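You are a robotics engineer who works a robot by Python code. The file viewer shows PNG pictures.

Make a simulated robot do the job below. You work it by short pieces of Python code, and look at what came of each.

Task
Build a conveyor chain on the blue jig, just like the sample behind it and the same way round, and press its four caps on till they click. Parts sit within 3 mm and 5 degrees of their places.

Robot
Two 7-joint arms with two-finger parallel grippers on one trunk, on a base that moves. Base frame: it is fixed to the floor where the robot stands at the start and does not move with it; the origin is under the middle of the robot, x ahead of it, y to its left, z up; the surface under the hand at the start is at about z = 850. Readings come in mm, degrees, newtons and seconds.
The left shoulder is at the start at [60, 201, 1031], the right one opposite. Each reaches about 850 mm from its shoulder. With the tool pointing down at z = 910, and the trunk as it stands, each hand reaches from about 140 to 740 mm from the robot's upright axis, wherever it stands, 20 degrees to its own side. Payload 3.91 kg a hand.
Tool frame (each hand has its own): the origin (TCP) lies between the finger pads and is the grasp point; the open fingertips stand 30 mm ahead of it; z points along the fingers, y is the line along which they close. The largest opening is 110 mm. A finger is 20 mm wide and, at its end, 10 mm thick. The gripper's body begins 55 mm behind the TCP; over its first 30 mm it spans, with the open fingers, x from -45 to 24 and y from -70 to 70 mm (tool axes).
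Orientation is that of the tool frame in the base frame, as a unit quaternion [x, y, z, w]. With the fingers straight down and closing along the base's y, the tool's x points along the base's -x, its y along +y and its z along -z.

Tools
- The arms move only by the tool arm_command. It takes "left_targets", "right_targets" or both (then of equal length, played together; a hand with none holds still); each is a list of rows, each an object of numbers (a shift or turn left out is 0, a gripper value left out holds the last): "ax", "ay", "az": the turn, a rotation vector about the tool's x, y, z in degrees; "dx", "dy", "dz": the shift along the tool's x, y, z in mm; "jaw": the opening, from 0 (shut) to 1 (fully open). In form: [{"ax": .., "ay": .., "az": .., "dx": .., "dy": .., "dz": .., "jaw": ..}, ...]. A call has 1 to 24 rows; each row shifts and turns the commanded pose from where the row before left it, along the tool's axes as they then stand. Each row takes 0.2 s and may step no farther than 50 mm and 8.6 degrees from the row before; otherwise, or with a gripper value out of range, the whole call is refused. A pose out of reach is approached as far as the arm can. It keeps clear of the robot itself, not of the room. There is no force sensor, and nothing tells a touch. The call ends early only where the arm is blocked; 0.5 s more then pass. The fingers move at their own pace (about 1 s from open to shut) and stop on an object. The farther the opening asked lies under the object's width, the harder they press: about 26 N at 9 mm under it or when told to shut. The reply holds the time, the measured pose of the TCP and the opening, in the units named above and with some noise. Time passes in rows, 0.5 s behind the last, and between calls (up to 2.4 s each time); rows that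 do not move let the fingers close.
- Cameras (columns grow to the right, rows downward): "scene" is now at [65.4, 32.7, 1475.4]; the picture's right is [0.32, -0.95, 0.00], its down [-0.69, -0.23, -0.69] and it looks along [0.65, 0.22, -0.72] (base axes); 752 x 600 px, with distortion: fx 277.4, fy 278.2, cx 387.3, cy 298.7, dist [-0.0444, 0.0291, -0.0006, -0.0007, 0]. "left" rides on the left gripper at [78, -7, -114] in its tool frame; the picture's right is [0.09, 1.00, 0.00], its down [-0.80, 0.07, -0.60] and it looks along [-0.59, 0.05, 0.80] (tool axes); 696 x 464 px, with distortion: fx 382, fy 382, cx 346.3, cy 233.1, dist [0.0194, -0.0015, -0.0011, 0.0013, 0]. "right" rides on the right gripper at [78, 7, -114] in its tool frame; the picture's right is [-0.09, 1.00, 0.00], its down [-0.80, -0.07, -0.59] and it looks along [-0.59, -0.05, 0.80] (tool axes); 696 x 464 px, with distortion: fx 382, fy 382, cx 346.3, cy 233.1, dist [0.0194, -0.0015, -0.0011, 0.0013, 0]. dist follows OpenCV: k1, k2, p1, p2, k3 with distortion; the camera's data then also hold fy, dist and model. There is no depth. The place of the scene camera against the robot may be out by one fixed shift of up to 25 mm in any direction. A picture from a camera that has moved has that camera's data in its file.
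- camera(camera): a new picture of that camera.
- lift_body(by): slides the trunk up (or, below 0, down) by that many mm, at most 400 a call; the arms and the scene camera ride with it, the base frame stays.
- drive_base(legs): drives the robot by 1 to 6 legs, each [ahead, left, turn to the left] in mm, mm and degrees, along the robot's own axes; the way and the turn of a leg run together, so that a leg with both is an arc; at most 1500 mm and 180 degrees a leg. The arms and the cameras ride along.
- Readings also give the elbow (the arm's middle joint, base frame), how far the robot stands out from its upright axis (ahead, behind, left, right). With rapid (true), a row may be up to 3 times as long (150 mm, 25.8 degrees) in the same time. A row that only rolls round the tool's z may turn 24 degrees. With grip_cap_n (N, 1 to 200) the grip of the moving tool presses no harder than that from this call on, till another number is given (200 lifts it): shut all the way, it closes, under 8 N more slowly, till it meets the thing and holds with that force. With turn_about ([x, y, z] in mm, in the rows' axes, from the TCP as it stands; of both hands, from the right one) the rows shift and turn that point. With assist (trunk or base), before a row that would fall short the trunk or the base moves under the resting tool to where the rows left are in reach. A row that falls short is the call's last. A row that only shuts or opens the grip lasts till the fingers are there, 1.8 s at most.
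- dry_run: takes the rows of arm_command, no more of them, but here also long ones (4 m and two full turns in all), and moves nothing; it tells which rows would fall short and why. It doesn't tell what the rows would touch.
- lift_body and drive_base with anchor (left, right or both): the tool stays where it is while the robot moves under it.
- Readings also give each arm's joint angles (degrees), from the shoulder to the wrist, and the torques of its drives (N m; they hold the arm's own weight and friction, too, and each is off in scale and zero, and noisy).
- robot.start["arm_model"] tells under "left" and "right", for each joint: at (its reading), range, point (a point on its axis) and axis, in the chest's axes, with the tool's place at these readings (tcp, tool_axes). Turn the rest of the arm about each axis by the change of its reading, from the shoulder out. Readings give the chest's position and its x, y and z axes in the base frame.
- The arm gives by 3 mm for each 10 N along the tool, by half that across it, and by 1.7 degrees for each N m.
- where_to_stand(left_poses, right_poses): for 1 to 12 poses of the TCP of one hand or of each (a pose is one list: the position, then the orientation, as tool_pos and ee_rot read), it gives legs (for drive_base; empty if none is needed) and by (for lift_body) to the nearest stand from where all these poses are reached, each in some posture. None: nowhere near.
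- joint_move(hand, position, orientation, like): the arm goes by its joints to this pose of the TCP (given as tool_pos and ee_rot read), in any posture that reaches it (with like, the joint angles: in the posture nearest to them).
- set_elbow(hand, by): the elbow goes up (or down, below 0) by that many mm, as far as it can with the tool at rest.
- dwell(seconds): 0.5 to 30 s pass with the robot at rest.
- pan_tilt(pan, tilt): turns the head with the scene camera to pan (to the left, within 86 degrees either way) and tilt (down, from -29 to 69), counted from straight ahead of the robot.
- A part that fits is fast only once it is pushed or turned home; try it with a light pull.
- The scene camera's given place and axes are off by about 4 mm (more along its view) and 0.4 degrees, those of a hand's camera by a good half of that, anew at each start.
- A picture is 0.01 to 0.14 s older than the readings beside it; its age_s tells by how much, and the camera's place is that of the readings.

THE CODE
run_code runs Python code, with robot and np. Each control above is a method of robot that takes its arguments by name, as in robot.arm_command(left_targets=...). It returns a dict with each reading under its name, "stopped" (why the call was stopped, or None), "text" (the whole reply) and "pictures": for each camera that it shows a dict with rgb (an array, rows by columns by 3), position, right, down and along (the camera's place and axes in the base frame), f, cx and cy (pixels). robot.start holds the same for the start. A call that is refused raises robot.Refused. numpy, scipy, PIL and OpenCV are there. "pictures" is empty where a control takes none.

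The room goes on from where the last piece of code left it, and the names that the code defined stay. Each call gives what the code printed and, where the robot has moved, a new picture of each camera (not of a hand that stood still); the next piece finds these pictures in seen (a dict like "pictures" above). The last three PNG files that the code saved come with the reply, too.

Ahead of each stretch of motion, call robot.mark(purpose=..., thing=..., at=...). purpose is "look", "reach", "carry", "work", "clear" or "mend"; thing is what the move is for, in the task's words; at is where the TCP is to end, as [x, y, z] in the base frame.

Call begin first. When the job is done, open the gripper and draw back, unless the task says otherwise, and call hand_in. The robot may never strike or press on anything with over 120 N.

Request:
begin()

```text
The code runs in /workdir/runs/start0.
time: 0.0
left_tool_pos: [380.2, 385.0, 1112.6]
left_ee_rot: [0.001, 1.0, -0.001, 0.0]
left_finger_gap: 109.9
left_joint angles: [11.9, 2.5, -1.0, 88.3, -19.6, 84.8, -12.0]
left_joint torques: [-3.52, -6.66, 2.69, -7.43, 0.1, 0.01, -0.03]
left_elbow: [74.8, 322.4, 1348.0]
right_tool_pos: [445.6, 7.2, 1123.5]
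right_ee_rot: [0.001, 1.0, -0.001, 0.0]
right_finger_gap: 110.2
right_joint angles: [-54.6, 35.1, -28.4, 71.3, -1.5, 87.0, 29.5]
right_joint torques: [-3.25, -8.6, 0.57, -5.72, 0.13, -0.04, 0.1]
right_elbow: [171.0, -147.3, 1344.6]
trunk travel left (down, up): [-475.0, 115.0]
robot x, y, heading: [0.5, 0.6, 0.3]
stands out: [496.0, 287.0, 456.0, 297.0]
chest position: [1.9, 1.4, 1029.8]
chest axes: [[1.0, 0.0, -0.0015], [0.0, 1.0, -0.001], [0.0015, 0.001, 1.0]]
head pan, tilt: [18.6, 46.4]
at 0 s; pictures: scene, right, left
```

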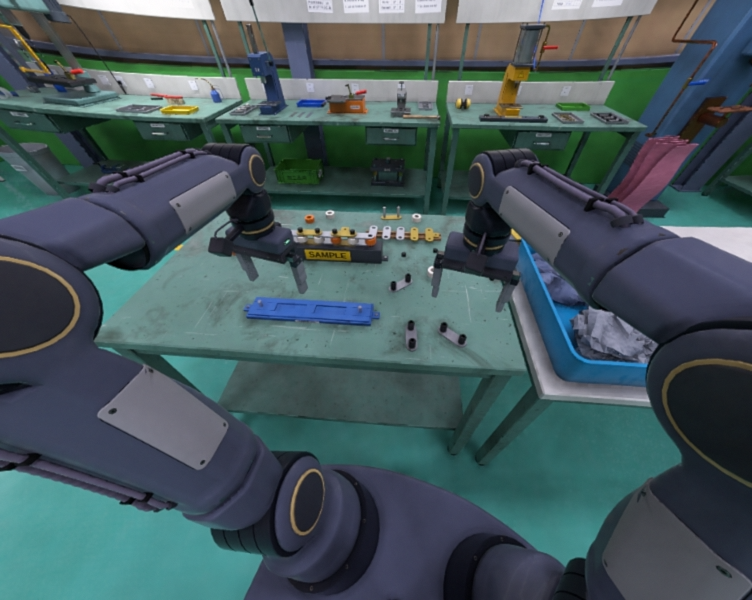

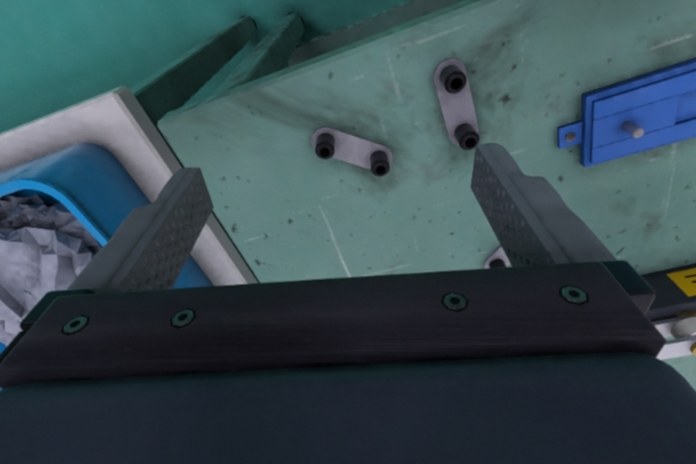

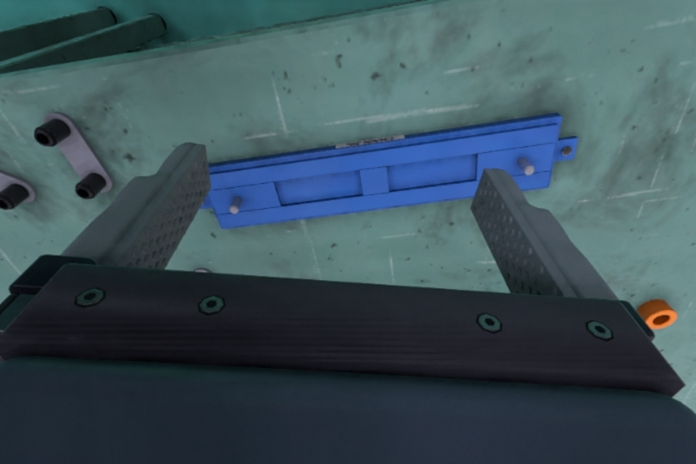

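```python
import numpy as np, cv2
from PIL import Image
print(robot.start.keys())
P=robot.start['pictures']
for k,v in P.items():
    print(k,{a:(b if a!='rgb' else b.shape) for a,b in v.items()})
def crop(p,box,s,name):
    im=Image.fromarray(p['rgb'] if isinstance(p,dict) else p).crop(box)
    im=im.resize((int(im.width*s),int(im.height*s)),Image.BICUBIC); im.save(name)
crop(P['scene'],(230,190,490,360),5,'a.png')
print(robot.start['arm_model'])
print(robot.start['text'])
```

```text
dict_keys(['stopped', 'text', 'time', 'left_tool_pos', 'left_ee_rot', 'left_finger_gap', 'left_joint angles', 'left_joint torques', 'left_elbow', 'right_tool_pos', 'right_ee_rot', 'right_finger_gap', 'right_joint angles', 'right_joint torques', 'right_elbow', 'trunk travel left (down, up)', 'robot x, y, heading', 'stands out', 'chest position', 'chest axes', 'head pan, tilt', 'pictures', 'arm_model'])
scene {'position': array([  65.4,   32.7, 1475.4]), 'right': array([ 3.186e-01, -9.479e-01,  4.000e-04]), 'down': array([-0.6869, -0.2312, -0.6889]), 'along': array([ 0.6532,  0.2192, -0.7248]), 'f': 277.4, 'cx': 387.3, 'cy': 298.7, 'fy': 278.2, 'dist': array([-0.0444,  0.0291, -0.0006, -0.0007,  0.    ]), 'model': 'radial', 'age_s': 0.042, 'rgb': (600, 752, 3)}
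right {'position': array([ 368.9,   13.6, 1238.1]), 'right': array([ 0.0866,  0.9963, -0.0023]), 'down': array([ 0.8011, -0.0683,  0.5946]), 'along': array([ 0.5922, -0.0533, -0.8041]), 'f': 382.0, 'cx': 346.3, 'cy': 233.1, 'fy': 382.0, 'dist': array([ 0.0194, -0.0015, -0.0011,  0.0013,  0.    ]), 'model': 'radial', 'age_s': 0.023, 'rgb': (464, 696, 3)}
left {'position': array([ 303.4,  379.2, 1225.2]), 'right': array([-0.0861,  0.9963, -0.002 ]), 'down': array([0.802 , 0.0705, 0.5932]), 'along': array([ 0.5912,  0.0495, -0.805 ]), 'f': 382.0, 'cx': 346.3, 'cy': 233.1, 'fy': 382.0, 'dist': array([ 0.0194, -0.0015, -0.0011,  0.0013,  0.    ]), 'model': 'radial', 'age_s': 0.044, 'rgb': (464, 696, 3)}
{'left': {'at': [11.94, 2.52, -1.05, 88.27, -19.55, 84.81, -11.96], 'range': [[-129.0, 129.0], [-84.0, 118.0], [-147.0, 147.0], [2.0, 152.0], [-164.0, 164.0], [-115.0, 115.0], [-172.0, 172.0]], 'point': [[58.7, 145.4, -150.7], [58.5, 200.4, 0.5], [62.7, 235.9, 95.4], [72.6, 318.8, 316.8], [169.9, 339.4, 308.0], [376.6, 383.2, 289.2], [376.7, 383.3, 219.2]], 'axis': [[-0.0014, 0.342, 0.9397], [-0.2064, 0.9194, -0.3349], [-0.0417, -0.3502, -0.9358], [-0.2243, 0.9159, -0.3328], [-0.9745, -0.2065, 0.0883], [-0.2073, 0.9783, 0.0006], [-0.0019, -0.001, 1.0]], 'slides': [False, False, False, False, False, False, False], 'tcp': [377.0, 383.4, 84.2], 'tool_axes': [[-1.0, 0.0, -0.0019], [0.0, 1.0, 0.001], [0.0019, 0.001, -1.0]]}, 'right': {'at': [-54.64, 35.13, -28.42, 71.32, -1.49, 86.98, 29.52], 'range': [[-129.0, 129.0], [-84.0, 118.0], [-147.0, 147.0], [2.0, 152.0], [-164.0, 164.0], [-115.0, 115.0], [-172.0, 172.0]], 'point': [[58.7, -147.1, -151.0], [58.5, -202.4, 0.1], [92.1, -186.2, 94.4], [170.6, -148.5, 314.4], [257.3, -99.3, 309.4], [441.7, 5.2, 298.8], [441.8, 5.4, 228.8]], 'axis':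 [[0.0014, 0.3438, -0.9391], [-0.8158, 0.5435, 0.1978], [0.3317, 0.1595, 0.9298], [-0.492, 0.8702, 0.0263], [0.8688, 0.4927, -0.05], [-0.4933, 0.8698, 0.0003], [0.0022, 0.0016, -1.0]], 'slides': [False, False, False, False, False, False, False], 'tcp': [442.1, 5.6, 93.8], 'tool_axes': [[-1.0, -0.0007, -0.0022], [-0.0007, 1.0, 0.0016], [0.0022, 0.0016, -1.0]]}}
time: 0.0
left_tool_pos: [380.2, 385.0, 1112.6]
left_ee_rot: [0.001, 1.0, -0.001, 0.0]
left_finger_gap: 109.9
left_joint angles: [11.9, 2.5, -1.0, 88.3, -19.6, 84.8, -12.0]
left_joint torques: [-3.52, -6.66, 2.69, -7.43, 0.1, 0.01, -0.03]
left_elbow: [74.8, 322.4, 1348.0]
right_tool_pos: [445.6, 7.2, 1123.5]
right_ee_rot: [0.001, 1.0, -0.001, 0.0]
right_finger_gap: 110.2
right_joint angles: [-54.6, 35.1, -28.4, 71.3, -1.5, 87.0, 29.5]
right_joint torques: [-3.25, -8.6, 0.57, -5.72, 0.13, -0.04, 0.1]
right_elbow: [171.0, -147.3, 1344.6]
trunk travel left (down, up): [-475.0, 115.0]
robot x, y, heading: [0.5, 0.6, 0.3]
stands out: [496.0, 287.0, 456.0, 297.0]
chest position: [1.9, 1.4, 1029.8]
chest axes: [[1.0, 0.0, -0.0015], [0.0, 1.0, -0.001], [0.0015, 0.001, 1.0]]
head pan, tilt: [18.6, 46.4]
at 0 s; pictures: a.png
```

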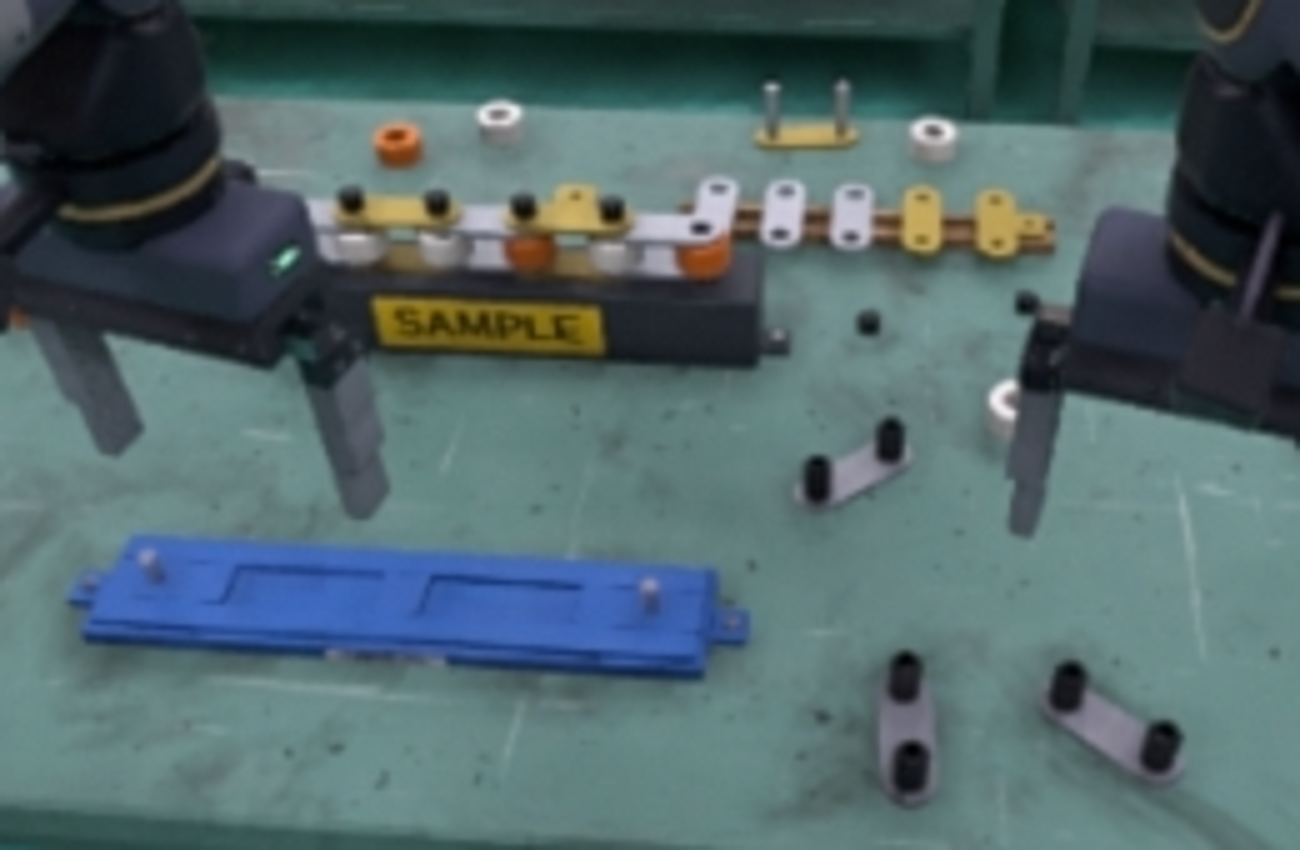

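```python
from scipy.spatial.transform import Rotation as Rot
from scipy.optimize import least_squares
np.set_printoptions(precision=1,suppress=True,linewidth=150)
def Kd(p):
    return np.array([[p['f'],0,p['cx']],[0,p.get('fy',p['f']),p['cy']],[0,0,1.]]),np.array(p['dist'],float)
def Rm(p):
    R=np.array([p['right'],p['down'],p['along']],float).T
    u,s,vt=np.linalg.svd(R); return u@vt
def ray(p,uv):
    K,d=Kd(p)
    n=cv2.undistortPointsIter(np.array(uv,float).reshape(-1,1,2),K,d,None,None,(cv2.TERM_CRITERIA_COUNT|cv2.TERM_CRITERIA_EPS,50,1e-9)).reshape(-1,2)
    r=np.c_[n,np.ones(len(n))]@Rm(p).T
    return r/np.linalg.norm(r,axis=1,keepdims=True)
def onz(p,uv,z):
    r=ray(p,uv); c=np.array(p['position'],float)
    o=c+r*((z-c[2])/r[:,2])[:,None]
    return o[0] if np.ndim(uv)==1 else o
def proj(p,X):
    K,d=Kd(p); X=np.array(X,float)
    Y=(X.reshape(-1,3)-np.array(p['position'],float))@Rm(p)
    o=cv2.projectPoints(Y,np.zeros(3),np.zeros(3),K,d)[0].reshape(-1,2)
    return o[0] if X.ndim==1 else o
def tri(obs):
    A=np.zeros((3,3));b=np.zeros(3)
    for p,uv in obs:
        r=ray(p,uv)[0]; M=np.eye(3)-np.outer(r,r); A+=M; b+=M@np.array(p['position'],float)
    X=np.linalg.solve(A,b)
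    return X,[np.round(proj(p,X)-np.array(uv),1) for p,uv in obs]
S=P['scene'];L=P['left'];R_=P['right']
c5=lambda x,y:(230+(x+.5)/5-.5,190+(y+.5)/5-.5)
print('jig pin R',tri([(S,c5(650,588)),(L,(234,209)),(R_,(639,132))]), tri([(L,(234,209)),(R_,(639,132))]))
print('jig pin L',tri([(S,c5(148,555)),(L,(529,170))]))
print('bush',tri([(S,c5(912,752)),(L,(44,136)),(R_,(455,82))]),tri([(L,(44,136)),(R_,(455,82))]))
print('bush',tri([(S,c5(906,662)),(L,(85,190)),(R_,(470,142))]),tri([(L,(85,190)),(R_,(470,142))]))
for n,uv in dict(or1=(398,150),w1=(500,122),pl=(806,138),w2=(933,140),g1=(716,205),g2=(783,212),g3=(851,215),y1=(921,220),y2=(997,222),cap1=(868,322),cap2=(1027,302),w3=(1010,410),b3=(853,475),b1=(908,745),b2=(1113,735),jigL=(85,592),jigR=(730,625),sampR=(775,340)).items():
    print(n,onz(S,c5(*uv),855))
crop(S,(130,180,330,330),6,'a.png')
crop(S,(270,200,450,275),8,'b.png')
crop(L,(180,90,600,250),3.5,'c.png')
```

```text
jig pin R (array([535.9, 277. , 884.3]), [array([-1.1,  1.2]), array([-1.6,  2.5]), array([-1.1,  1.7])]) (array([534.5, 278.4, 882.6]), [array([0.1, 0.6]), array([-0.1, -0.6])])
jig pin L (array([467.2, 570.6, 882.1]), [array([-1.7,  0.9]), array([-4.5,  4. ])])
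bush (array([474.8, 103.8, 879.6]), [array([-0.4,  2.5]), array([-1.8,  5. ]), array([2.3, 1.7])]) (array([473.6, 102.8, 873.8]), [array([0.4, 1.3]), array([-0.2, -1.4])])
bush (array([533. , 122.8, 878.4]), [array([-0.4,  2.1]), array([-1. ,  4.9]), array([1.2, 0.4])]) (array([532.1, 122.2, 874. ]), [array([0.4, 2. ]), array([-0.4, -2.1])])
or1 [957.7 683.2 855. ]
w1 [1026.7  621.5  855. ]
pl [1085.8  359.4  855. ]
w2 [1117.8  255.2  855. ]
g1 [964.  396.1 855. ]
g2 [971.6 341.6 855. ]
g3 [985.  288.7 855. ]
y1 [996.1 233.9 855. ]
y2 [1013.   175.8  855. ]
cap1 [855.5 236.8 855. ]
cap2 [916.8 131.7 855. ]
w3 [793.  117.7 855. ]
b3 [697.4 200.7 855. ]
b1 [503.7 111.2 855. ]
b2 [545.7   6.2 855. ]
jigL [452.4 610.  855. ]
jigR [552.9 232.4 855. ]
sampR [813.9 294.2 855. ]
at 0 s; pictures: a.png, b.png, c.png
```

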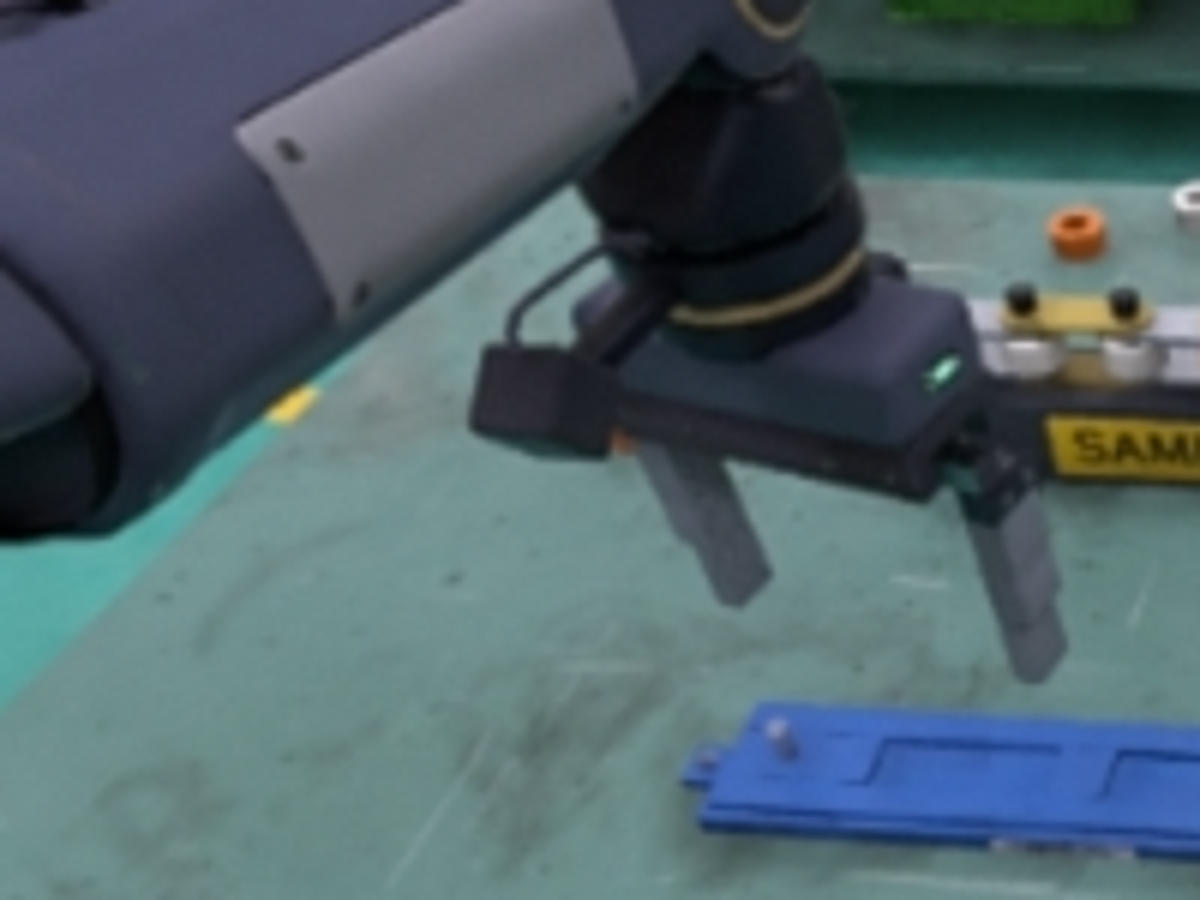

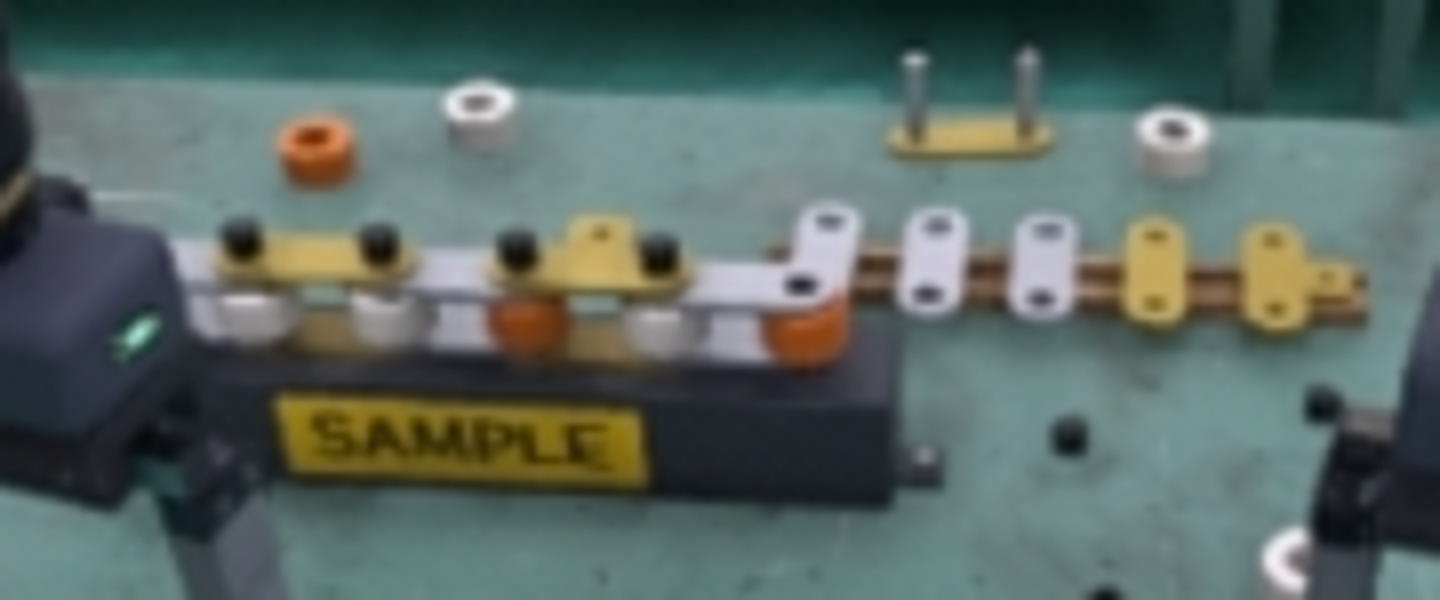

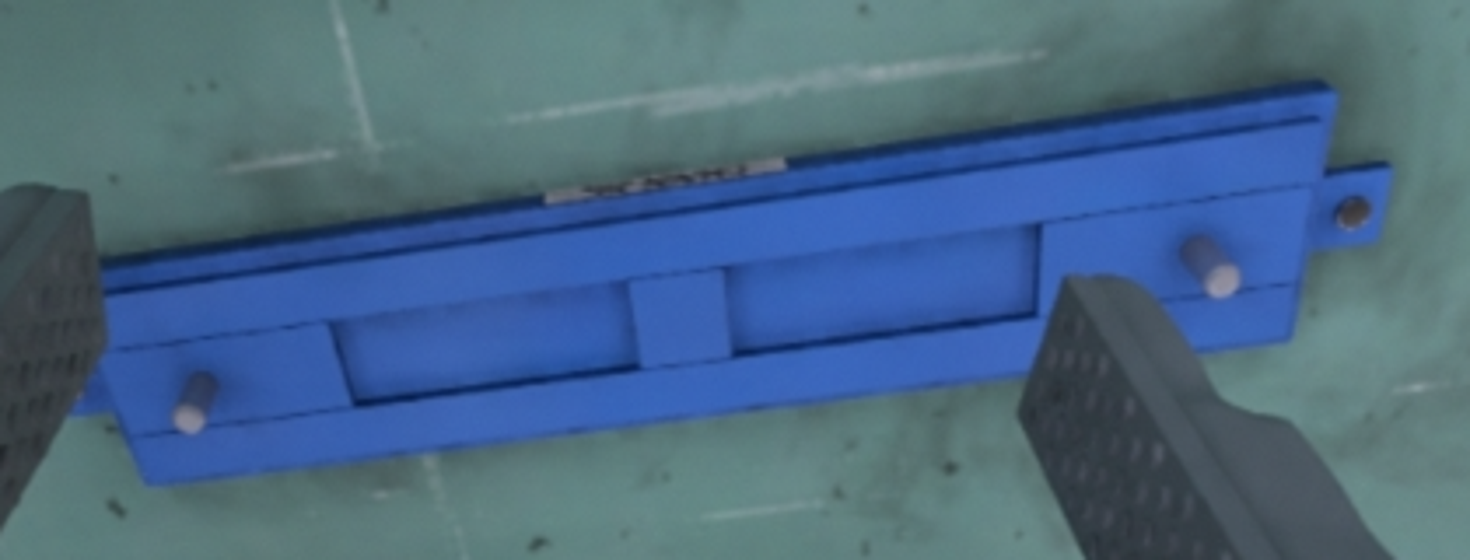

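```python
for n,uv in dict(nl=(97,341),nr=(528,372),far1=(275,210),far2=(465,216),left1=(190,243),right1=(512,300),wt1=(541,392),wt2=(645,400)).items():
    print(n,onz(S,uv,850))
for n,uv in dict(legR=(451,453),legW=(478,463)).items(): print(n,onz(S,uv,0))
for z in (150,200,250,300): print(z,onz(S,(218,409),z),onz(S,(460,428),z))
print('edge L',onz(L,[(0,73),(430,3)],850),'R',onz(R_,[(160,120),(480,3),(257,282)],850))
print('or2',onz(L,(660,320),865), 'b3',onz(L,(202,270),855),onz(R_,(497,262),860))
Q=[0,1,0,0]
for pos in ([1086,359,890],[1117,255,890],[960,683,890],[990,290,890],[500,420,900]):
    print(pos,robot.where_to_stand(left_poses=[pos+Q]),robot.where_to_stand(right_poses=[pos+Q]))
crop(S,(60,190,660,490),2.5,'a.png')
```

```text
nl [223.3 924.7 850. ]
nr [ 501.4 -194.2  850. ]
far1 [989.6 878.1 850. ]
far2 [1209.4   58.   850. ]
left1 [ 666.6 1047.5  850. ]
right1 [ 747.8 -149.3  850. ]
wt1 [ 455.5 -223.5  850. ]
wt2 [ 511.9 -454.1  850. ]
legR [ 517.8 -142.     0. ]
legW [ 514.9 -271.6    0. ]
150 [302.1 975.4 150. ] [ 589.4 -145.5  150. ]
200 [293.2 939.8 200. ] [ 569.6 -138.8  200. ]
250 [284.2 904.2 250. ] [ 549.9 -132.1  250. ]
300 [275.3 868.7 300. ] [ 530.1 -125.3  300. ]
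edge L [[424.5  67.6 850. ]
 [333.9 451.4 850. ]] R [[ 493.7 -191.5  850. ]
 [ 417.5  124.7  850. ]
 [ 728.8 -143.8  850. ]]
or2 [679.  845.2 865. ] b3 [650.9 220.8 855. ] [710.5 179.2 860. ]
[1086, 359, 890] {'stopped': None, 'text': 'legs: None\nby: None', 'legs': None, 'by': None, 'pictures': {}} {'stopped': None, 'text': 'legs: None\nby: None', 'legs': None, 'by': None, 'pictures': {}}
[1117, 255, 890] {'stopped': None, 'text': 'legs: None\nby: None', 'legs': None, 'by': None, 'pictures': {}} {'stopped': None, 'text': 'legs: None\nby: None', 'legs': None, 'by': None, 'pictures': {}}
[960, 683, 890] {'stopped': None, 'text': 'legs: None\nby: None', 'legs': None, 'by': None, 'pictures': {}} {'stopped': None, 'text': 'legs: None\nby: None', 'legs': None, 'by': None, 'pictures': {}}
[990, 290, 890] {'stopped': None, 'text': 'legs: None\nby: None', 'legs': None, 'by': None, 'pictures': {}} {'stopped': None, 'text': 'legs: None\nby: None', 'legs': None, 'by': None, 'pictures': {}}
[500, 420, 900] {'stopped': None, 'text': 'legs: []\nby: 0.0', 'legs': [], 'by': 0.0, 'pictures': {}} {'stopped': None, 'text': 'legs: [[75.0, 300.0, 0.0]]\nby: 0.0', 'legs': [[75.0, 300.0, 0.0]], 'by': 0.0, 'pictures': {}}
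at 0 s; pictures: scene, a.png
```

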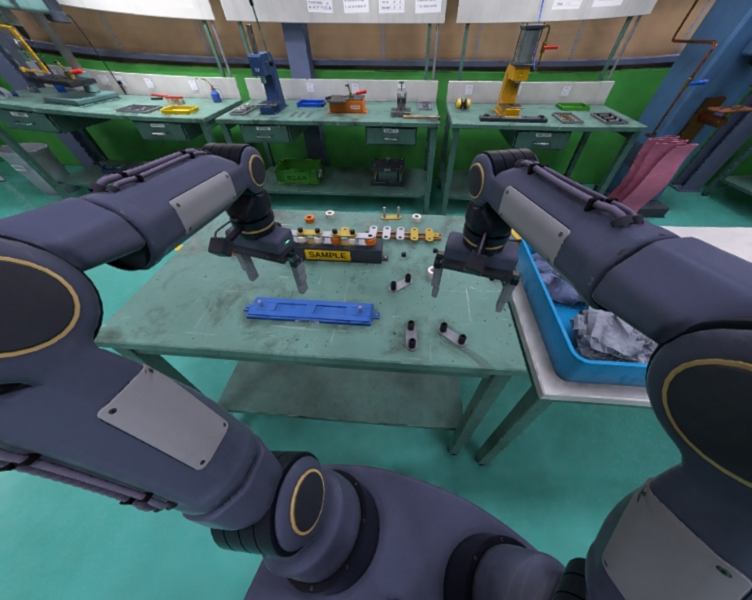

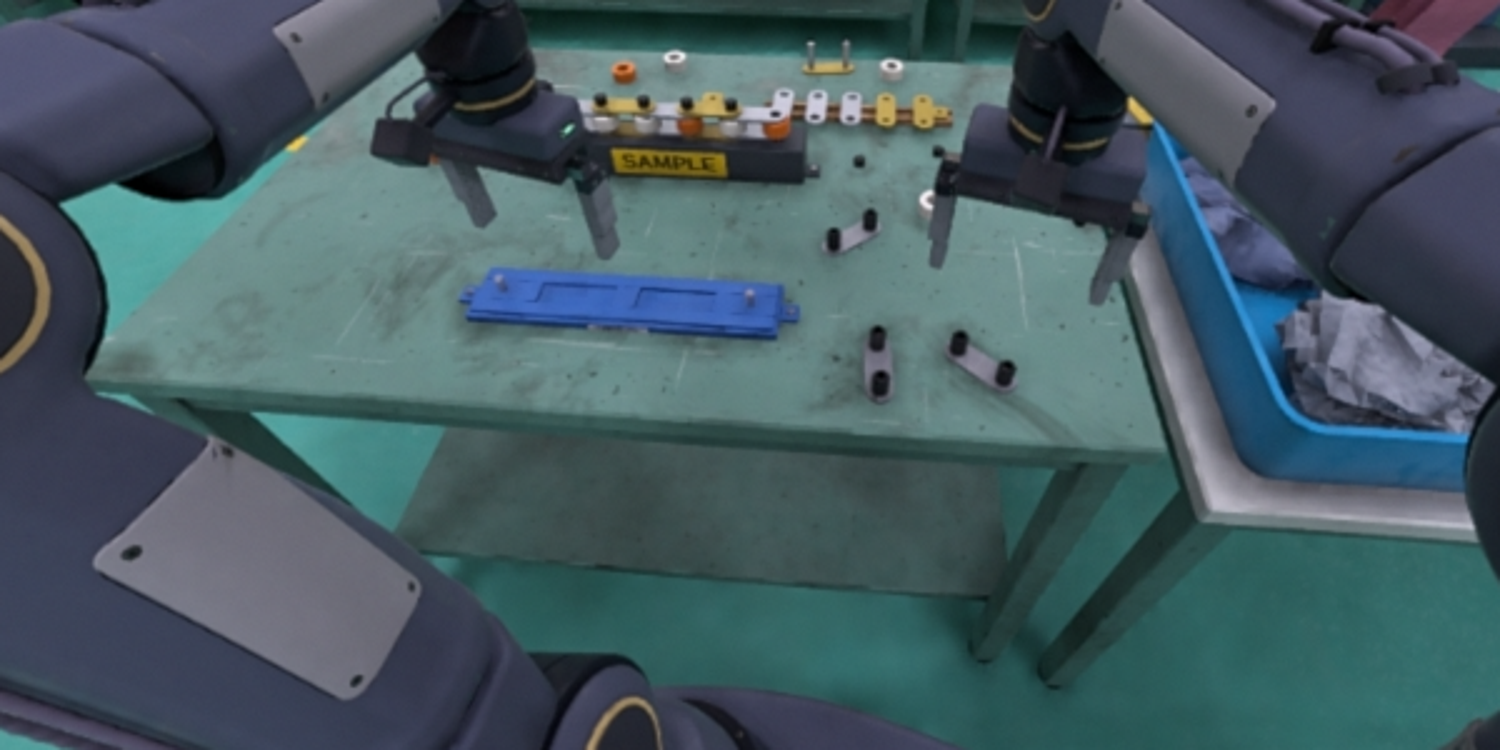

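```python
TH=13.3
U=np.array([np.cos(np.radians(TH)),np.sin(np.radians(TH)),0]);V=np.array([-U[1],U[0],0]);Z=np.array([0,0,1.])
def W(u,v,z): return u*U+v*V+z*Z
def T(X): X=np.array(X,float); return np.stack([X@U,X@V,X@Z],-1)
R0=Rot.from_quat([0,1,0,0])
def ori(yaw,tilt=0):
    # yaw about z (base), tilt>0: fingers lean forward (away from camera side)
    return Rot.from_euler('z',yaw,degrees=True)*Rot.from_euler('y',-tilt,degrees=True)*R0
print(ori(0,30).as_matrix())
import time
t=time.time()
for tilt in (0,30,50):
  for u in (800,850,900,950,1000,1050,1100,1140):
    r=robot.where_to_stand(left_poses=[list(W(u,200,885))+list(ori(TH,tilt).as_quat())])
    print(tilt,u,r['legs'],r['by'],round(time.time()-t,1))
```

```text
[[-0.9  0.   0.5]
 [ 0.   1.   0. ]
 [-0.5  0.  -0.9]]
0 800 [[150.0, 0.0, 0.0], [0.0, 0.0, -15.0]] 0.0 0.6
0 850 [[150.0, 150.0, 0.0], [0.0, 0.0, -15.0]] 100.0 1.4
0 900 [[150.0, 225.0, 0.0], [0.0, 0.0, -30.0]] 100.0 2.1
0 950 [[150.0, 225.0, 0.0], [0.0, 0.0, -60.0]] 100.0 2.8
0 1000 [[150.0, 225.0, 0.0], [0.0, 0.0, -60.0]] 100.0 3.3
0 1050 None None 4.1
0 1100 None None 4.7
0 1140 None None 5.5
30 800 [[75.0, 0.0, 0.0]] 0.0 5.9
30 850 [[150.0, 0.0, 0.0]] 0.0 6.5
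30 900 [[150.0, 150.0, 0.0]] 0.0 7.3
30 950 [[150.0, 75.0, 0.0], [0.0, 0.0, -30.0]] 100.0 8.1
30 1000 [[150.0, 225.0, 0.0], [0.0, 0.0, -30.0]] 100.0 8.8
30 1050 [[150.0, 225.0, 0.0], [0.0, 0.0, -60.0]] 100.0 9.3
30 1100 [[150.0, 225.0, 0.0], [0.0, 0.0, -60.0]] 100.0 10.0
30 1140 None None 10.7
50 800 [[75.0, 0.0, 0.0]] 0.0 11.1
50 850 [[75.0, 0.0, 0.0]] 0.0 11.5
50 900 [[150.0, 0.0, 0.0]] 0.0 11.9
50 950 [[150.0, 150.0, 0.0]] 0.0 12.5
50 1000 [[150.0, 75.0, 0.0], [0.0, 0.0, -30.0]] 100.0 13.2
50 1050 [[150.0, 225.0, 0.0], [0.0, 0.0, -30.0]] 100.0 13.7
50 1100 [[150.0, 225.0, 0.0], [0.0, 0.0, -60.0]] 100.0 14.3
50 1140 [[150.0, 225.0, 0.0], [0.0, 0.0, -60.0]] 100.0 15.0
at 0 s; pictures: scene
```

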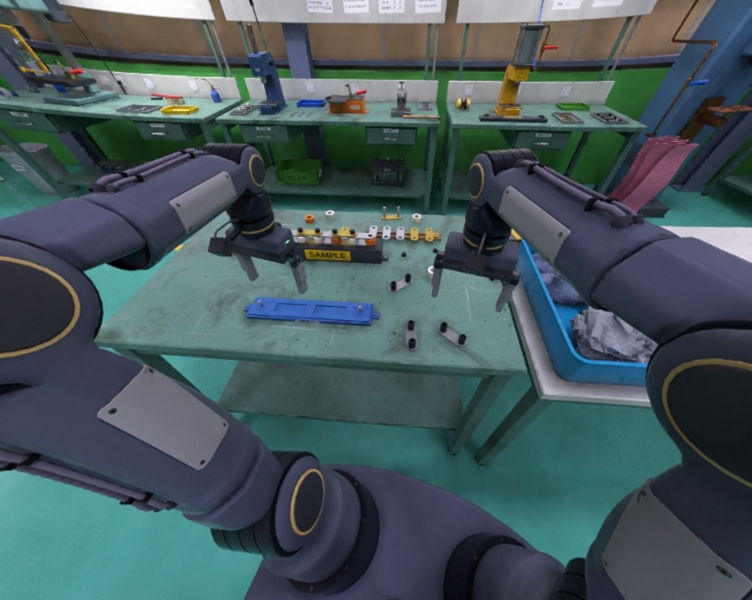

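```python
for pos,yaw in (([-900,0,900],180),([-1100,0,900],180),([-1300,0,900],180),([-200,1000,900],90),([-200,1200,900],90),([-200,1400,900],90),([-200,-1200,900],-90)):
    r=robot.where_to_stand(left_poses=[pos+list(ori(yaw).as_quat())]); print(pos,r['legs'],r['by'])
for v in (0,100,200,300,400,500,600):
  for u in (980,1020,1060):
    r=robot.where_to_stand(left_poses=[list(W(u,v,885))+list(ori(TH,0).as_quat())])
    r2=robot.where_to_stand(right_poses=[list(W(u,v,885))+list(ori(TH,0).as_quat())])
    f=lambda r:(None if r['legs'] is None else (r['legs'],r['by'],T([r['legs'][0][0],r['legs'][0][1],0])[0].round()))
    print(u,v,f(r),f(r2))
```

```text
[-900, 0, 900] [[-450.0, -150.0, 0.0]] 0.0
[-1100, 0, 900] [[-675.0, -75.0, 0.0]] 0.0
[-1300, 0, 900] [[-900.0, 0.0, 0.0]] 0.0
[-200, 1000, 900] [[-150.0, 300.0, 0.0]] 0.0
[-200, 1200, 900] [[-75.0, 525.0, 0.0]] 0.0
[-200, 1400, 900] [[-75.0, 750.0, 0.0]] 0.0
[-200, -1200, 900] [[-150.0, -900.0, 0.0]] 0.0
980 0 ([[150.0, 150.0, 0.0], [0.0, 0.0, -60.0]], 100.0, np.float64(180.0)) ([[150.0, 225.0, 0.0], [0.0, 0.0, 60.0]], 100.0, np.float64(198.0))
1020 0 None None
1060 0 None None
980 100 ([[150.0, 225.0, 0.0], [0.0, 0.0, -60.0]], 100.0, np.float64(198.0)) ([[150.0, 225.0, 0.0], [0.0, 0.0, 60.0]], 100.0, np.float64(198.0))
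1020 100 None None
1060 100 None None
980 200 ([[150.0, 225.0, 0.0], [0.0, 0.0, -60.0]], 100.0, np.float64(198.0)) ([[150.0, 225.0, 0.0], [0.0, 0.0, 90.0]], 100.0, np.float64(198.0))
1020 200 ([[150.0, 225.0, 0.0], [0.0, 0.0, -60.0]], 100.0, np.float64(198.0)) ([[150.0, 225.0, 0.0], [0.0, 0.0, 90.0]], 100.0, np.float64(198.0))
1060 200 None None
980 300 ([[150.0, 225.0, 0.0], [0.0, 0.0, -30.0]], 100.0, np.float64(198.0)) ([[150.0, 225.0, 0.0], [0.0, 0.0, 90.0]], 100.0, np.float64(198.0))
1020 300 None None
1060 300 None None
980 400 ([[150.0, 225.0, 0.0], [0.0, 0.0, -30.0]], 100.0, np.float64(198.0)) ([[75.0, 525.0, 0.0], [0.0, 0.0, 60.0]], 100.0, np.float64(194.0))
1020 400 None None
1060 400 None None
980 500 ([[75.0, 525.0, 0.0], [0.0, 0.0, -60.0]], 100.0, np.float64(194.0)) ([[75.0, 525.0, 0.0], [0.0, 0.0, 90.0]], 100.0, np.float64(194.0))
1020 500 None None
1060 500 None None
980 600 ([[75.0, 525.0, 0.0], [0.0, 0.0, -30.0]], 100.0, np.float64(194.0)) ([[75.0, 525.0, 0.0], [0.0, 0.0, 90.0]], 100.0, np.float64(194.0))
1020 600 None None
1060 600 None None
at 0 s; pictures: scene
```

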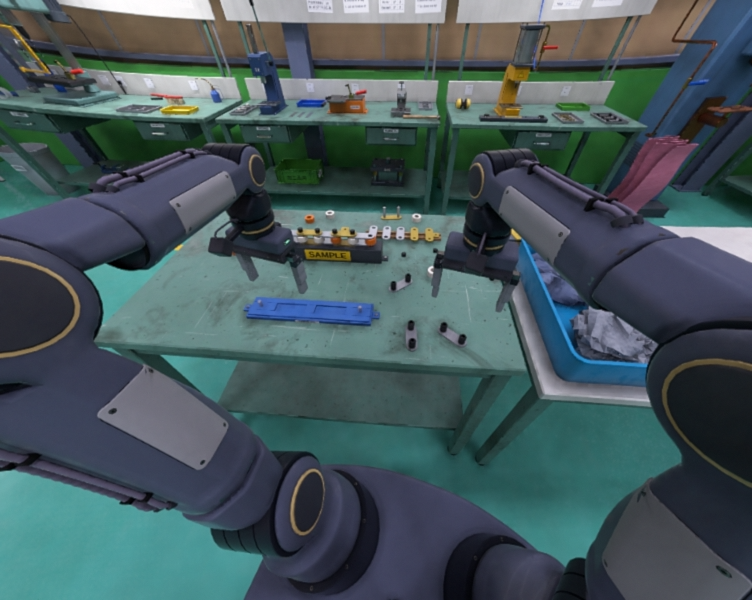

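```python
AM=robot.start['arm_model']
def fk(hand,q):
    m=AM[hand]; R=np.eye(3); t=np.zeros(3); pts=[]
    for i in range(7):
        a=np.array(m['axis'][i]);a=a/np.linalg.norm(a);p=np.array(m['point'][i])
        pts.append(R@p+t)
        Ri=Rot.from_rotvec(a*np.radians(q[i]-m['at'][i])).as_matrix()
        t=t+R@(p-Ri@p); R=R@Ri
    return R@np.array(m['tcp'])+t, R@np.array(m['tool_axes']).T, pts
def ik(hand,pos,Rt,base,q0,w=0.02):
    # base=(x,y,heading,chest z)
    Rb=Rot.from_euler('z',base[2],degrees=True).as_matrix()
    p=Rb.T@(np.array(pos)-np.array([base[0],base[1],base[3]])); Rr=Rb.T@Rt.as_matrix()
    rg=np.array(AM[hand]['range'])
    q0=np.clip(q0,rg[:,0]+1,rg[:,1]-1)
    def f(q):
        a,b,_=fk(hand,q)
        return np.r_[a-p,200*Rot.from_matrix(b@Rr.T).as_rotvec(),w*(q-q0)]
    s=least_squares(f,q0,bounds=(rg[:,0],rg[:,1]))
    return s.x,np.linalg.norm(s.fun[:6])
LOG=[]; PICS=[]
def rec(r,tag=''):
    global ST
    if 'left_tool_pos' in r: ST=r
    LOG.append((tag,{k:v for k,v in r.items() if k!='pictures'}))
    if r.get('stopped'): print('STOPPED',r['stopped'])
    return r
ST=robot.start
def shot(cam,tag=''):
    r=robot.camera(camera=cam); p=dict(r['pictures'][cam]); p['cam']=cam; p['tag']=tag
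    p['st']={k:v for k,v in r.items() if k!='pictures'}
    PICS.append(p); return p
for k in ('scene','left','right'):
    p=dict(P[k]);p['cam']=k;p['tag']='start';p['st']={a:b for a,b in robot.start.items() if a not in('pictures','arm_model')};PICS.append(p)
r=robot.camera(camera='left'); print(r.keys(), r['text'])
robot.mark(purpose='reach',thing='pin link (raise the trunk to clear the bench)',at=[445,7,1223])
r=rec(robot.lift_body(by=100)); print(r['text'])
s1=shot('scene','up');l1=shot('left','up');r1=shot('right','up')
crop(s1,(160,200,540,380),4,'a.png')
```

```text
dict_keys(['stopped', 'text', 'taken', 'pictures']) taken
time: 1.8
left_tool_pos: [380.7, 384.5, 1212.4]
left_ee_rot: [0.001, 1.0, -0.001, -0.001]
left_finger_gap: 109.9
left_joint angles: [13.4, 2.5, 0.4, 88.3, -19.6, 84.9, -11.9]
left_joint torques: [-4.03, -7.09, 2.88, -7.6, 0.1, 0.08, -0.02]
left_elbow: [73.6, 318.0, 1446.2]
right_tool_pos: [444.6, 7.5, 1222.5]
right_ee_rot: [0.001, 1.0, -0.002, -0.001]
right_finger_gap: 110.2
right_joint angles: [-54.5, 35.1, -28.1, 71.3, -1.7, 87.1, 29.6]
right_joint torques: [-3.62, -8.86, 0.48, -6.01, 0.13, 0.05, 0.12]
right_elbow: [169.9, -144.8, 1445.2]
trunk travel left (down, up): [-575.0, 15.0]
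robot x, y, heading: [0.5, 0.6, 0.3]
stands out: [497.0, 287.0, 456.0, 297.0]
chest position: [1.1, 2.3, 1130.6]
chest axes: [[1.0, 0.0, -0.0016], [0.0, 1.0, -0.001], [0.0016, 0.001, 1.0]]
head pan, tilt: [18.6, 46.4]
at 2 s; pictures: scene, right, left, a.png
```

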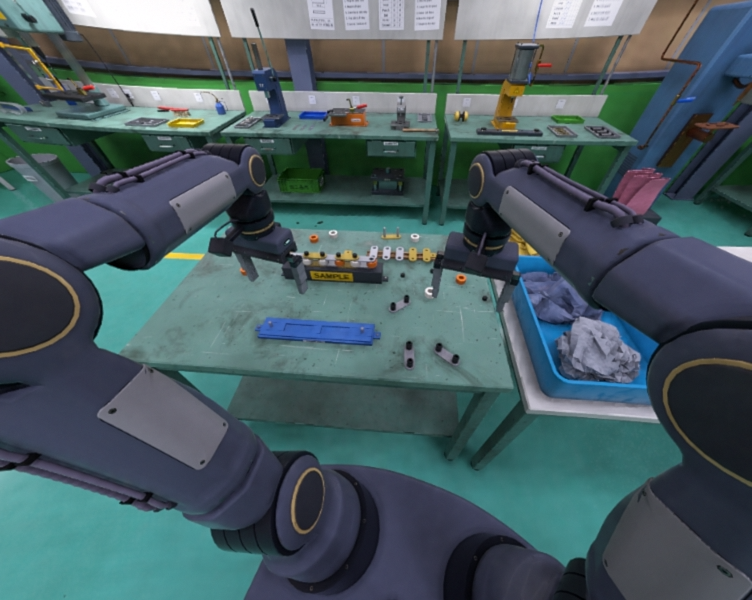

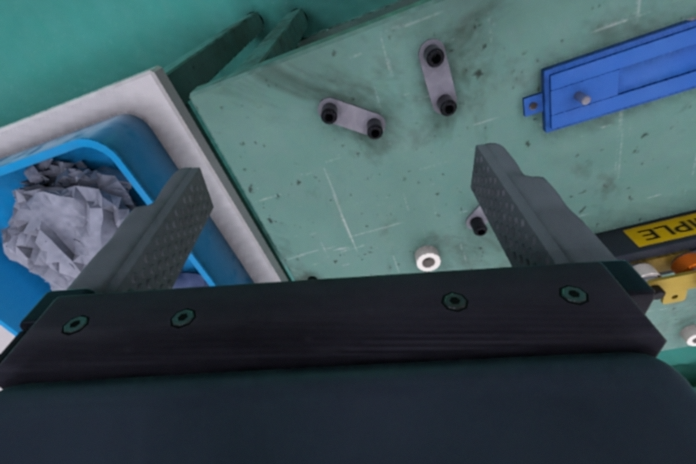

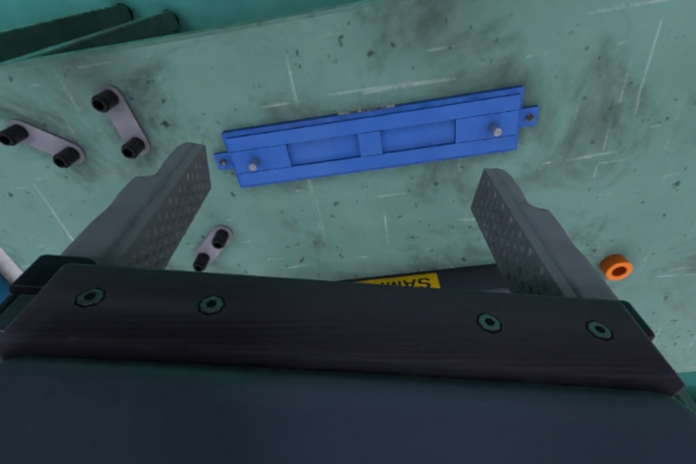

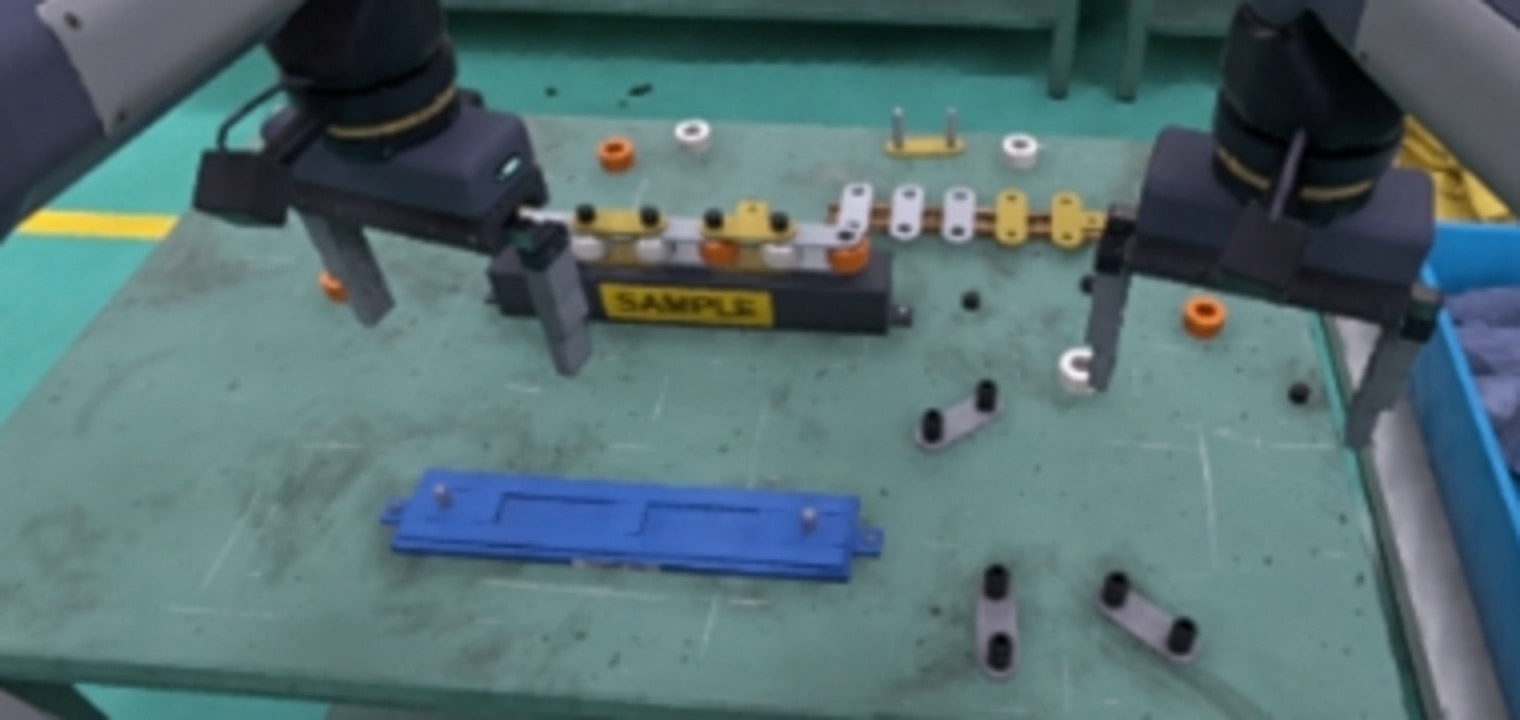

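```python
def base_now():
    x,y,h=ST['robot x, y, heading']; return x,y,h,ST['chest position'][2]
def arc_leg(u,v,H):
    x,y,h,_=base_now(); d=W(u,v,0)[:2]-np.array([x,y]); th=np.radians(H+TH-h)
    a=-np.radians(h)-th/2; k=1 if abs(th)<1e-6 else (th/2)/np.sin(th/2)
    c,s=np.cos(a),np.sin(a)
    return [float(k*(c*d[0]-s*d[1])),float(k*(s*d[0]+c*d[1])),float(np.degrees(th))]
def tool(az,tilt,top):
    # az: lean azimuth in table frame (deg from u). top: camera on the far/top side
    R=ori(TH+az,tilt)
    return R*Rot.from_euler('z',180,degrees=True) if top else R
c4=lambda x,y:(160+(x+.5)/4-.5,200+(y+.5)/4-.5)
for n,uv,z in (('pinA1',(897,143),855),('pinA2',(952,145),855),('or3',(1204,310),868),('cap3',(1298,393),857),('g1a',(857,191),875),('g1b',(852,228),875),('y2a',(1065,202),875),('y2b',(1066,235),875)):
    print(n,T(onz(s1,c4(*uv),z)))
b=(*W(192,75,0)[:2],TH+62,1130)
for tilt in (30,35,40):
  for top in (1,0):
    q,e=ik('right',W(1132,100,895),tool(-8,tilt,top),b,np.array([30,70,-30,30,0,50,-160 if top else 0.]))
    print(tilt,top,q,round(e,1))
leg=arc_leg(192,75,62);print(leg)
robot.mark(purpose='reach',thing='pin link (drive to the bench)',at=[276,549,1222])
r=rec(robot.drive_base(legs=[leg]));print(r['text']);print(T([*base_now()[:2],0]))
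r=rec(robot.pan_tilt(pan=-48,tilt=50))
s2=shot('scene','B');l2=shot('left','B');r2=shot('right','B')
```

```text
pinA1 [1148.1  131.7  855. ]
pinA2 [1149.9   68.8  855. ]
or3 [ 878.5 -189.4  868. ]
cap3 [ 786.8 -267.4  857. ]
g1a [1025.4  161.6  875. ]
g1b [962.4 158.8 875. ]
y2a [1026.7  -57.3  875. ]
y2b [971.4 -58.  875. ]
30 1 [  49.6   70.2  -26.7   19.9    5.2   45.8 -162.5] 0.0
30 0 [ 49.3  70.4 -28.7  19.9   7.5  45.8  17. ] 0.0
35 1 [  46.6   66.8  -28.7   30.8    4.2   34.5 -160.9] 0.0
35 0 [ 45.9  67.2 -31.9  30.8   8.3  34.6  17.6] 0.0
40 1 [  44.2   65.2  -31.3   38.1    3.2   25.  -158.4] 0.0
40 0 [ 43.1  65.8 -35.2  38.1   9.1  25.1  18.7] 0.0
[220.45753991176224, -12.408785735388943, 75.0]
time: 5.5
left_tool_pos: [-100.9, 583.1, 1212.8]
left_ee_rot: [-0.606, 0.795, -0.001, 0.0]
left_finger_gap: 109.9
left_joint angles: [13.4, 2.5, 0.5, 88.2, -19.6, 85.0, -11.9]
left_joint torques: [-3.45, -6.16, 2.58, -7.66, 0.06, 0.01, -0.01]
left_elbow: [-121.1, 272.1, 1446.2]
right_tool_pos: [280.6, 547.2, 1222.9]
right_ee_rot: [-0.607, 0.795, -0.001, 0.0]
right_finger_gap: 110.2
right_joint angles: [-54.5, 35.0, -28.1, 71.3, -1.7, 87.2, 29.7]
right_joint torques: [-2.89, -8.15, 0.58, -6.12, 0.21, -0.1, 0.05]
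right_elbow: [360.0, 247.3, 1444.9]
trunk travel left (down, up): [-574.0, 16.0]
robot x, y, heading: [172.9, 116.0, 74.7]
stands out: [496.0, 287.0, 456.0, 297.0]
chest position: [170.2, 116.9, 1130.7]
chest axes: [[0.2631, 0.9648, -0.0014], [-0.9648, 0.2631, -0.0009], [-0.0005, 0.0015, 1.0]]
head pan, tilt: [18.6, 46.4]
[194.9  73.1   0. ]
at 7 s; pictures: scene, right, left
```

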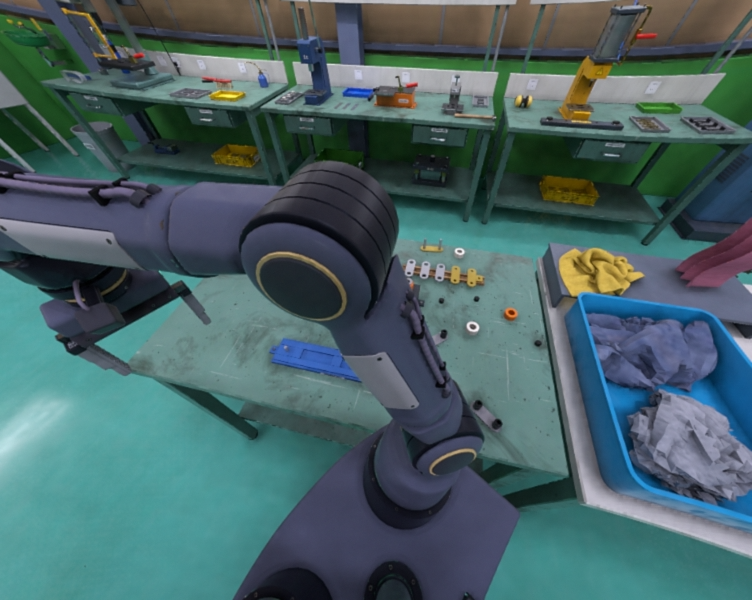

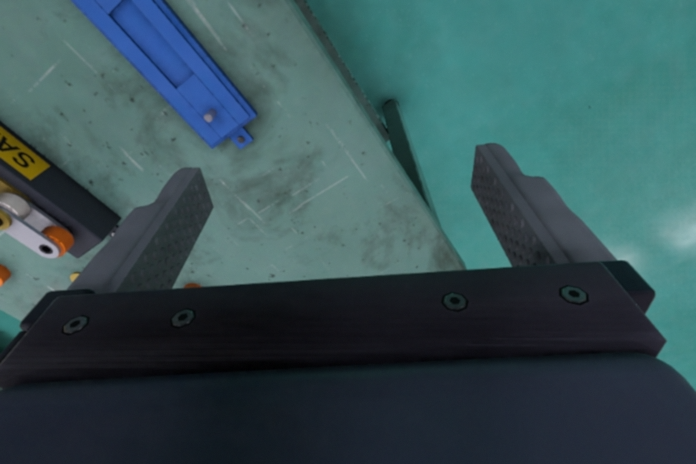

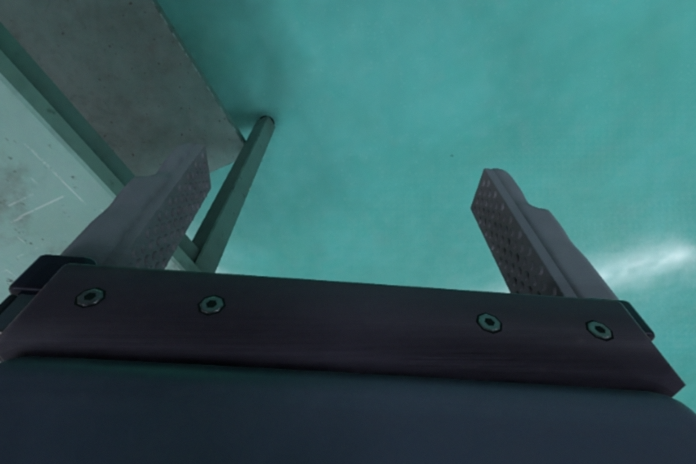

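```python
ps=[shot('right','B') for i in range(8)]
np.set_printoptions(precision=2,suppress=True,linewidth=150)
print(np.array([p['position'] for p in ps]))
print(np.array([np.degrees(Rot.from_matrix(Rm(p)@Rm(ps[0]).T).as_rotvec()) for p in ps]))
print([float(np.abs(p['rgb'].astype(float)-ps[0]['rgb']).mean().round(2)) for p in ps])
print('yellow',T(onz(r2,(73,277),855)),'orange',T(onz(r2,(192,287),868)),T(onz(r2,(0,273),868)))
# nominal camera in the tool frame
for h in ('left','right'):
    Rs=[];ts=[]
    for tag,st,p in (('start',robot.start,P[h]),):
        Rt=Rot.from_quat(st[h+'_ee_rot']).as_matrix()
        print(h,Rt.T@(p['position']-np.array(st[h+'_tool_pos'])));print(np.round(Rt.T@Rm(p),4).tolist())
def pose(hand,st=None):
    st=st or ST
    return np.array(st[hand+'_tool_pos'],float),Rot.from_quat(st[hand+'_ee_rot'])
def make_rows(p0,R0_,wps,step=45.,astep=8.0):
    # wps: list of (pos,Rot,jaw or None[,step])
    rows=[];p,R=np.array(p0,float),R0_
    for w in wps:
        p1,R1,jaw=np.array(w[0],float),w[1],w[2]; stp=w[3] if len(w)>3 else step
        rv=(R.inv()*R1).as_rotvec()
        n=max(1,int(np.ceil(max(np.linalg.norm(p1-p)/stp,np.degrees(np.linalg.norm(rv))/astep)-1e-9)))
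        dp=(p1-p)/n; Rs=R
        for i in range(n):
            d=Rs.inv().apply(dp); a=np.degrees(rv/n)
            row=dict(dx=float(d[0]),dy=float(d[1]),dz=float(d[2]),ax=float(a[0]),ay=float(a[1]),az=float(a[2]))
            if jaw is not None: row['jaw']=float(jaw)
            rows.append(row); Rs=Rs*Rot.from_rotvec(rv/n)
        p,R=p1,R1
    return rows
p0,Rc=pose('right')
wps=[(W(660,310,1070),tool(-10,20,1),None),(W(880,220,1020),tool(0,32,1),None),(W(1100,105,950),tool(0,35,1),None)]
rows=make_rows(p0,Rc,wps,step=50,astep=8.5);print(len(rows))
print(robot.dry_run(right_targets=make_rows(p0,Rc,wps+[(W(1140,100,890),tool(0,35,1),None)],step=500,astep=60))['text'])
crop(r2,(0,100,200,330),5,'a.png')
```

```text
[[ 254.8  473.5 1337.4]
 [ 254.8  473.5 1337.4]
 [ 254.8  473.5 1337.4]
 [ 254.8  473.5 1337.4]
 [ 254.8  473.5 1337.4]
 [ 254.8  473.5 1337.4]
 [ 254.8  473.5 1337.4]
 [ 254.8  473.5 1337.4]]
[[0. 0. 0.]
 [0. 0. 0.]
 [0. 0. 0.]
 [0. 0. 0.]
 [0. 0. 0.]
 [0. 0. 0.]
 [0. 0. 0.]
 [0. 0. 0.]]
[0.0, 2.56, 2.12, 0.82, 1.08, 5.5, 6.76, 5.34]
yellow [993.45 517.96 855.  ] orange [830.34 639.43 868.  ] [1066.2   444.44  868.  ]
left [  76.79   -6.18 -112.59]
[[0.0881, -0.8018, -0.5911], [0.9961, 0.0709, 0.0523], [-0.0, -0.5934, 0.8049]]
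right [  76.71    6.02 -114.61]
[[-0.0846, -0.8013, -0.5923], [0.9964, -0.0679, -0.0505], [0.0003, -0.5944, 0.8041]]
24
every row is in reach
at 7 s; pictures: scene, a.png
```

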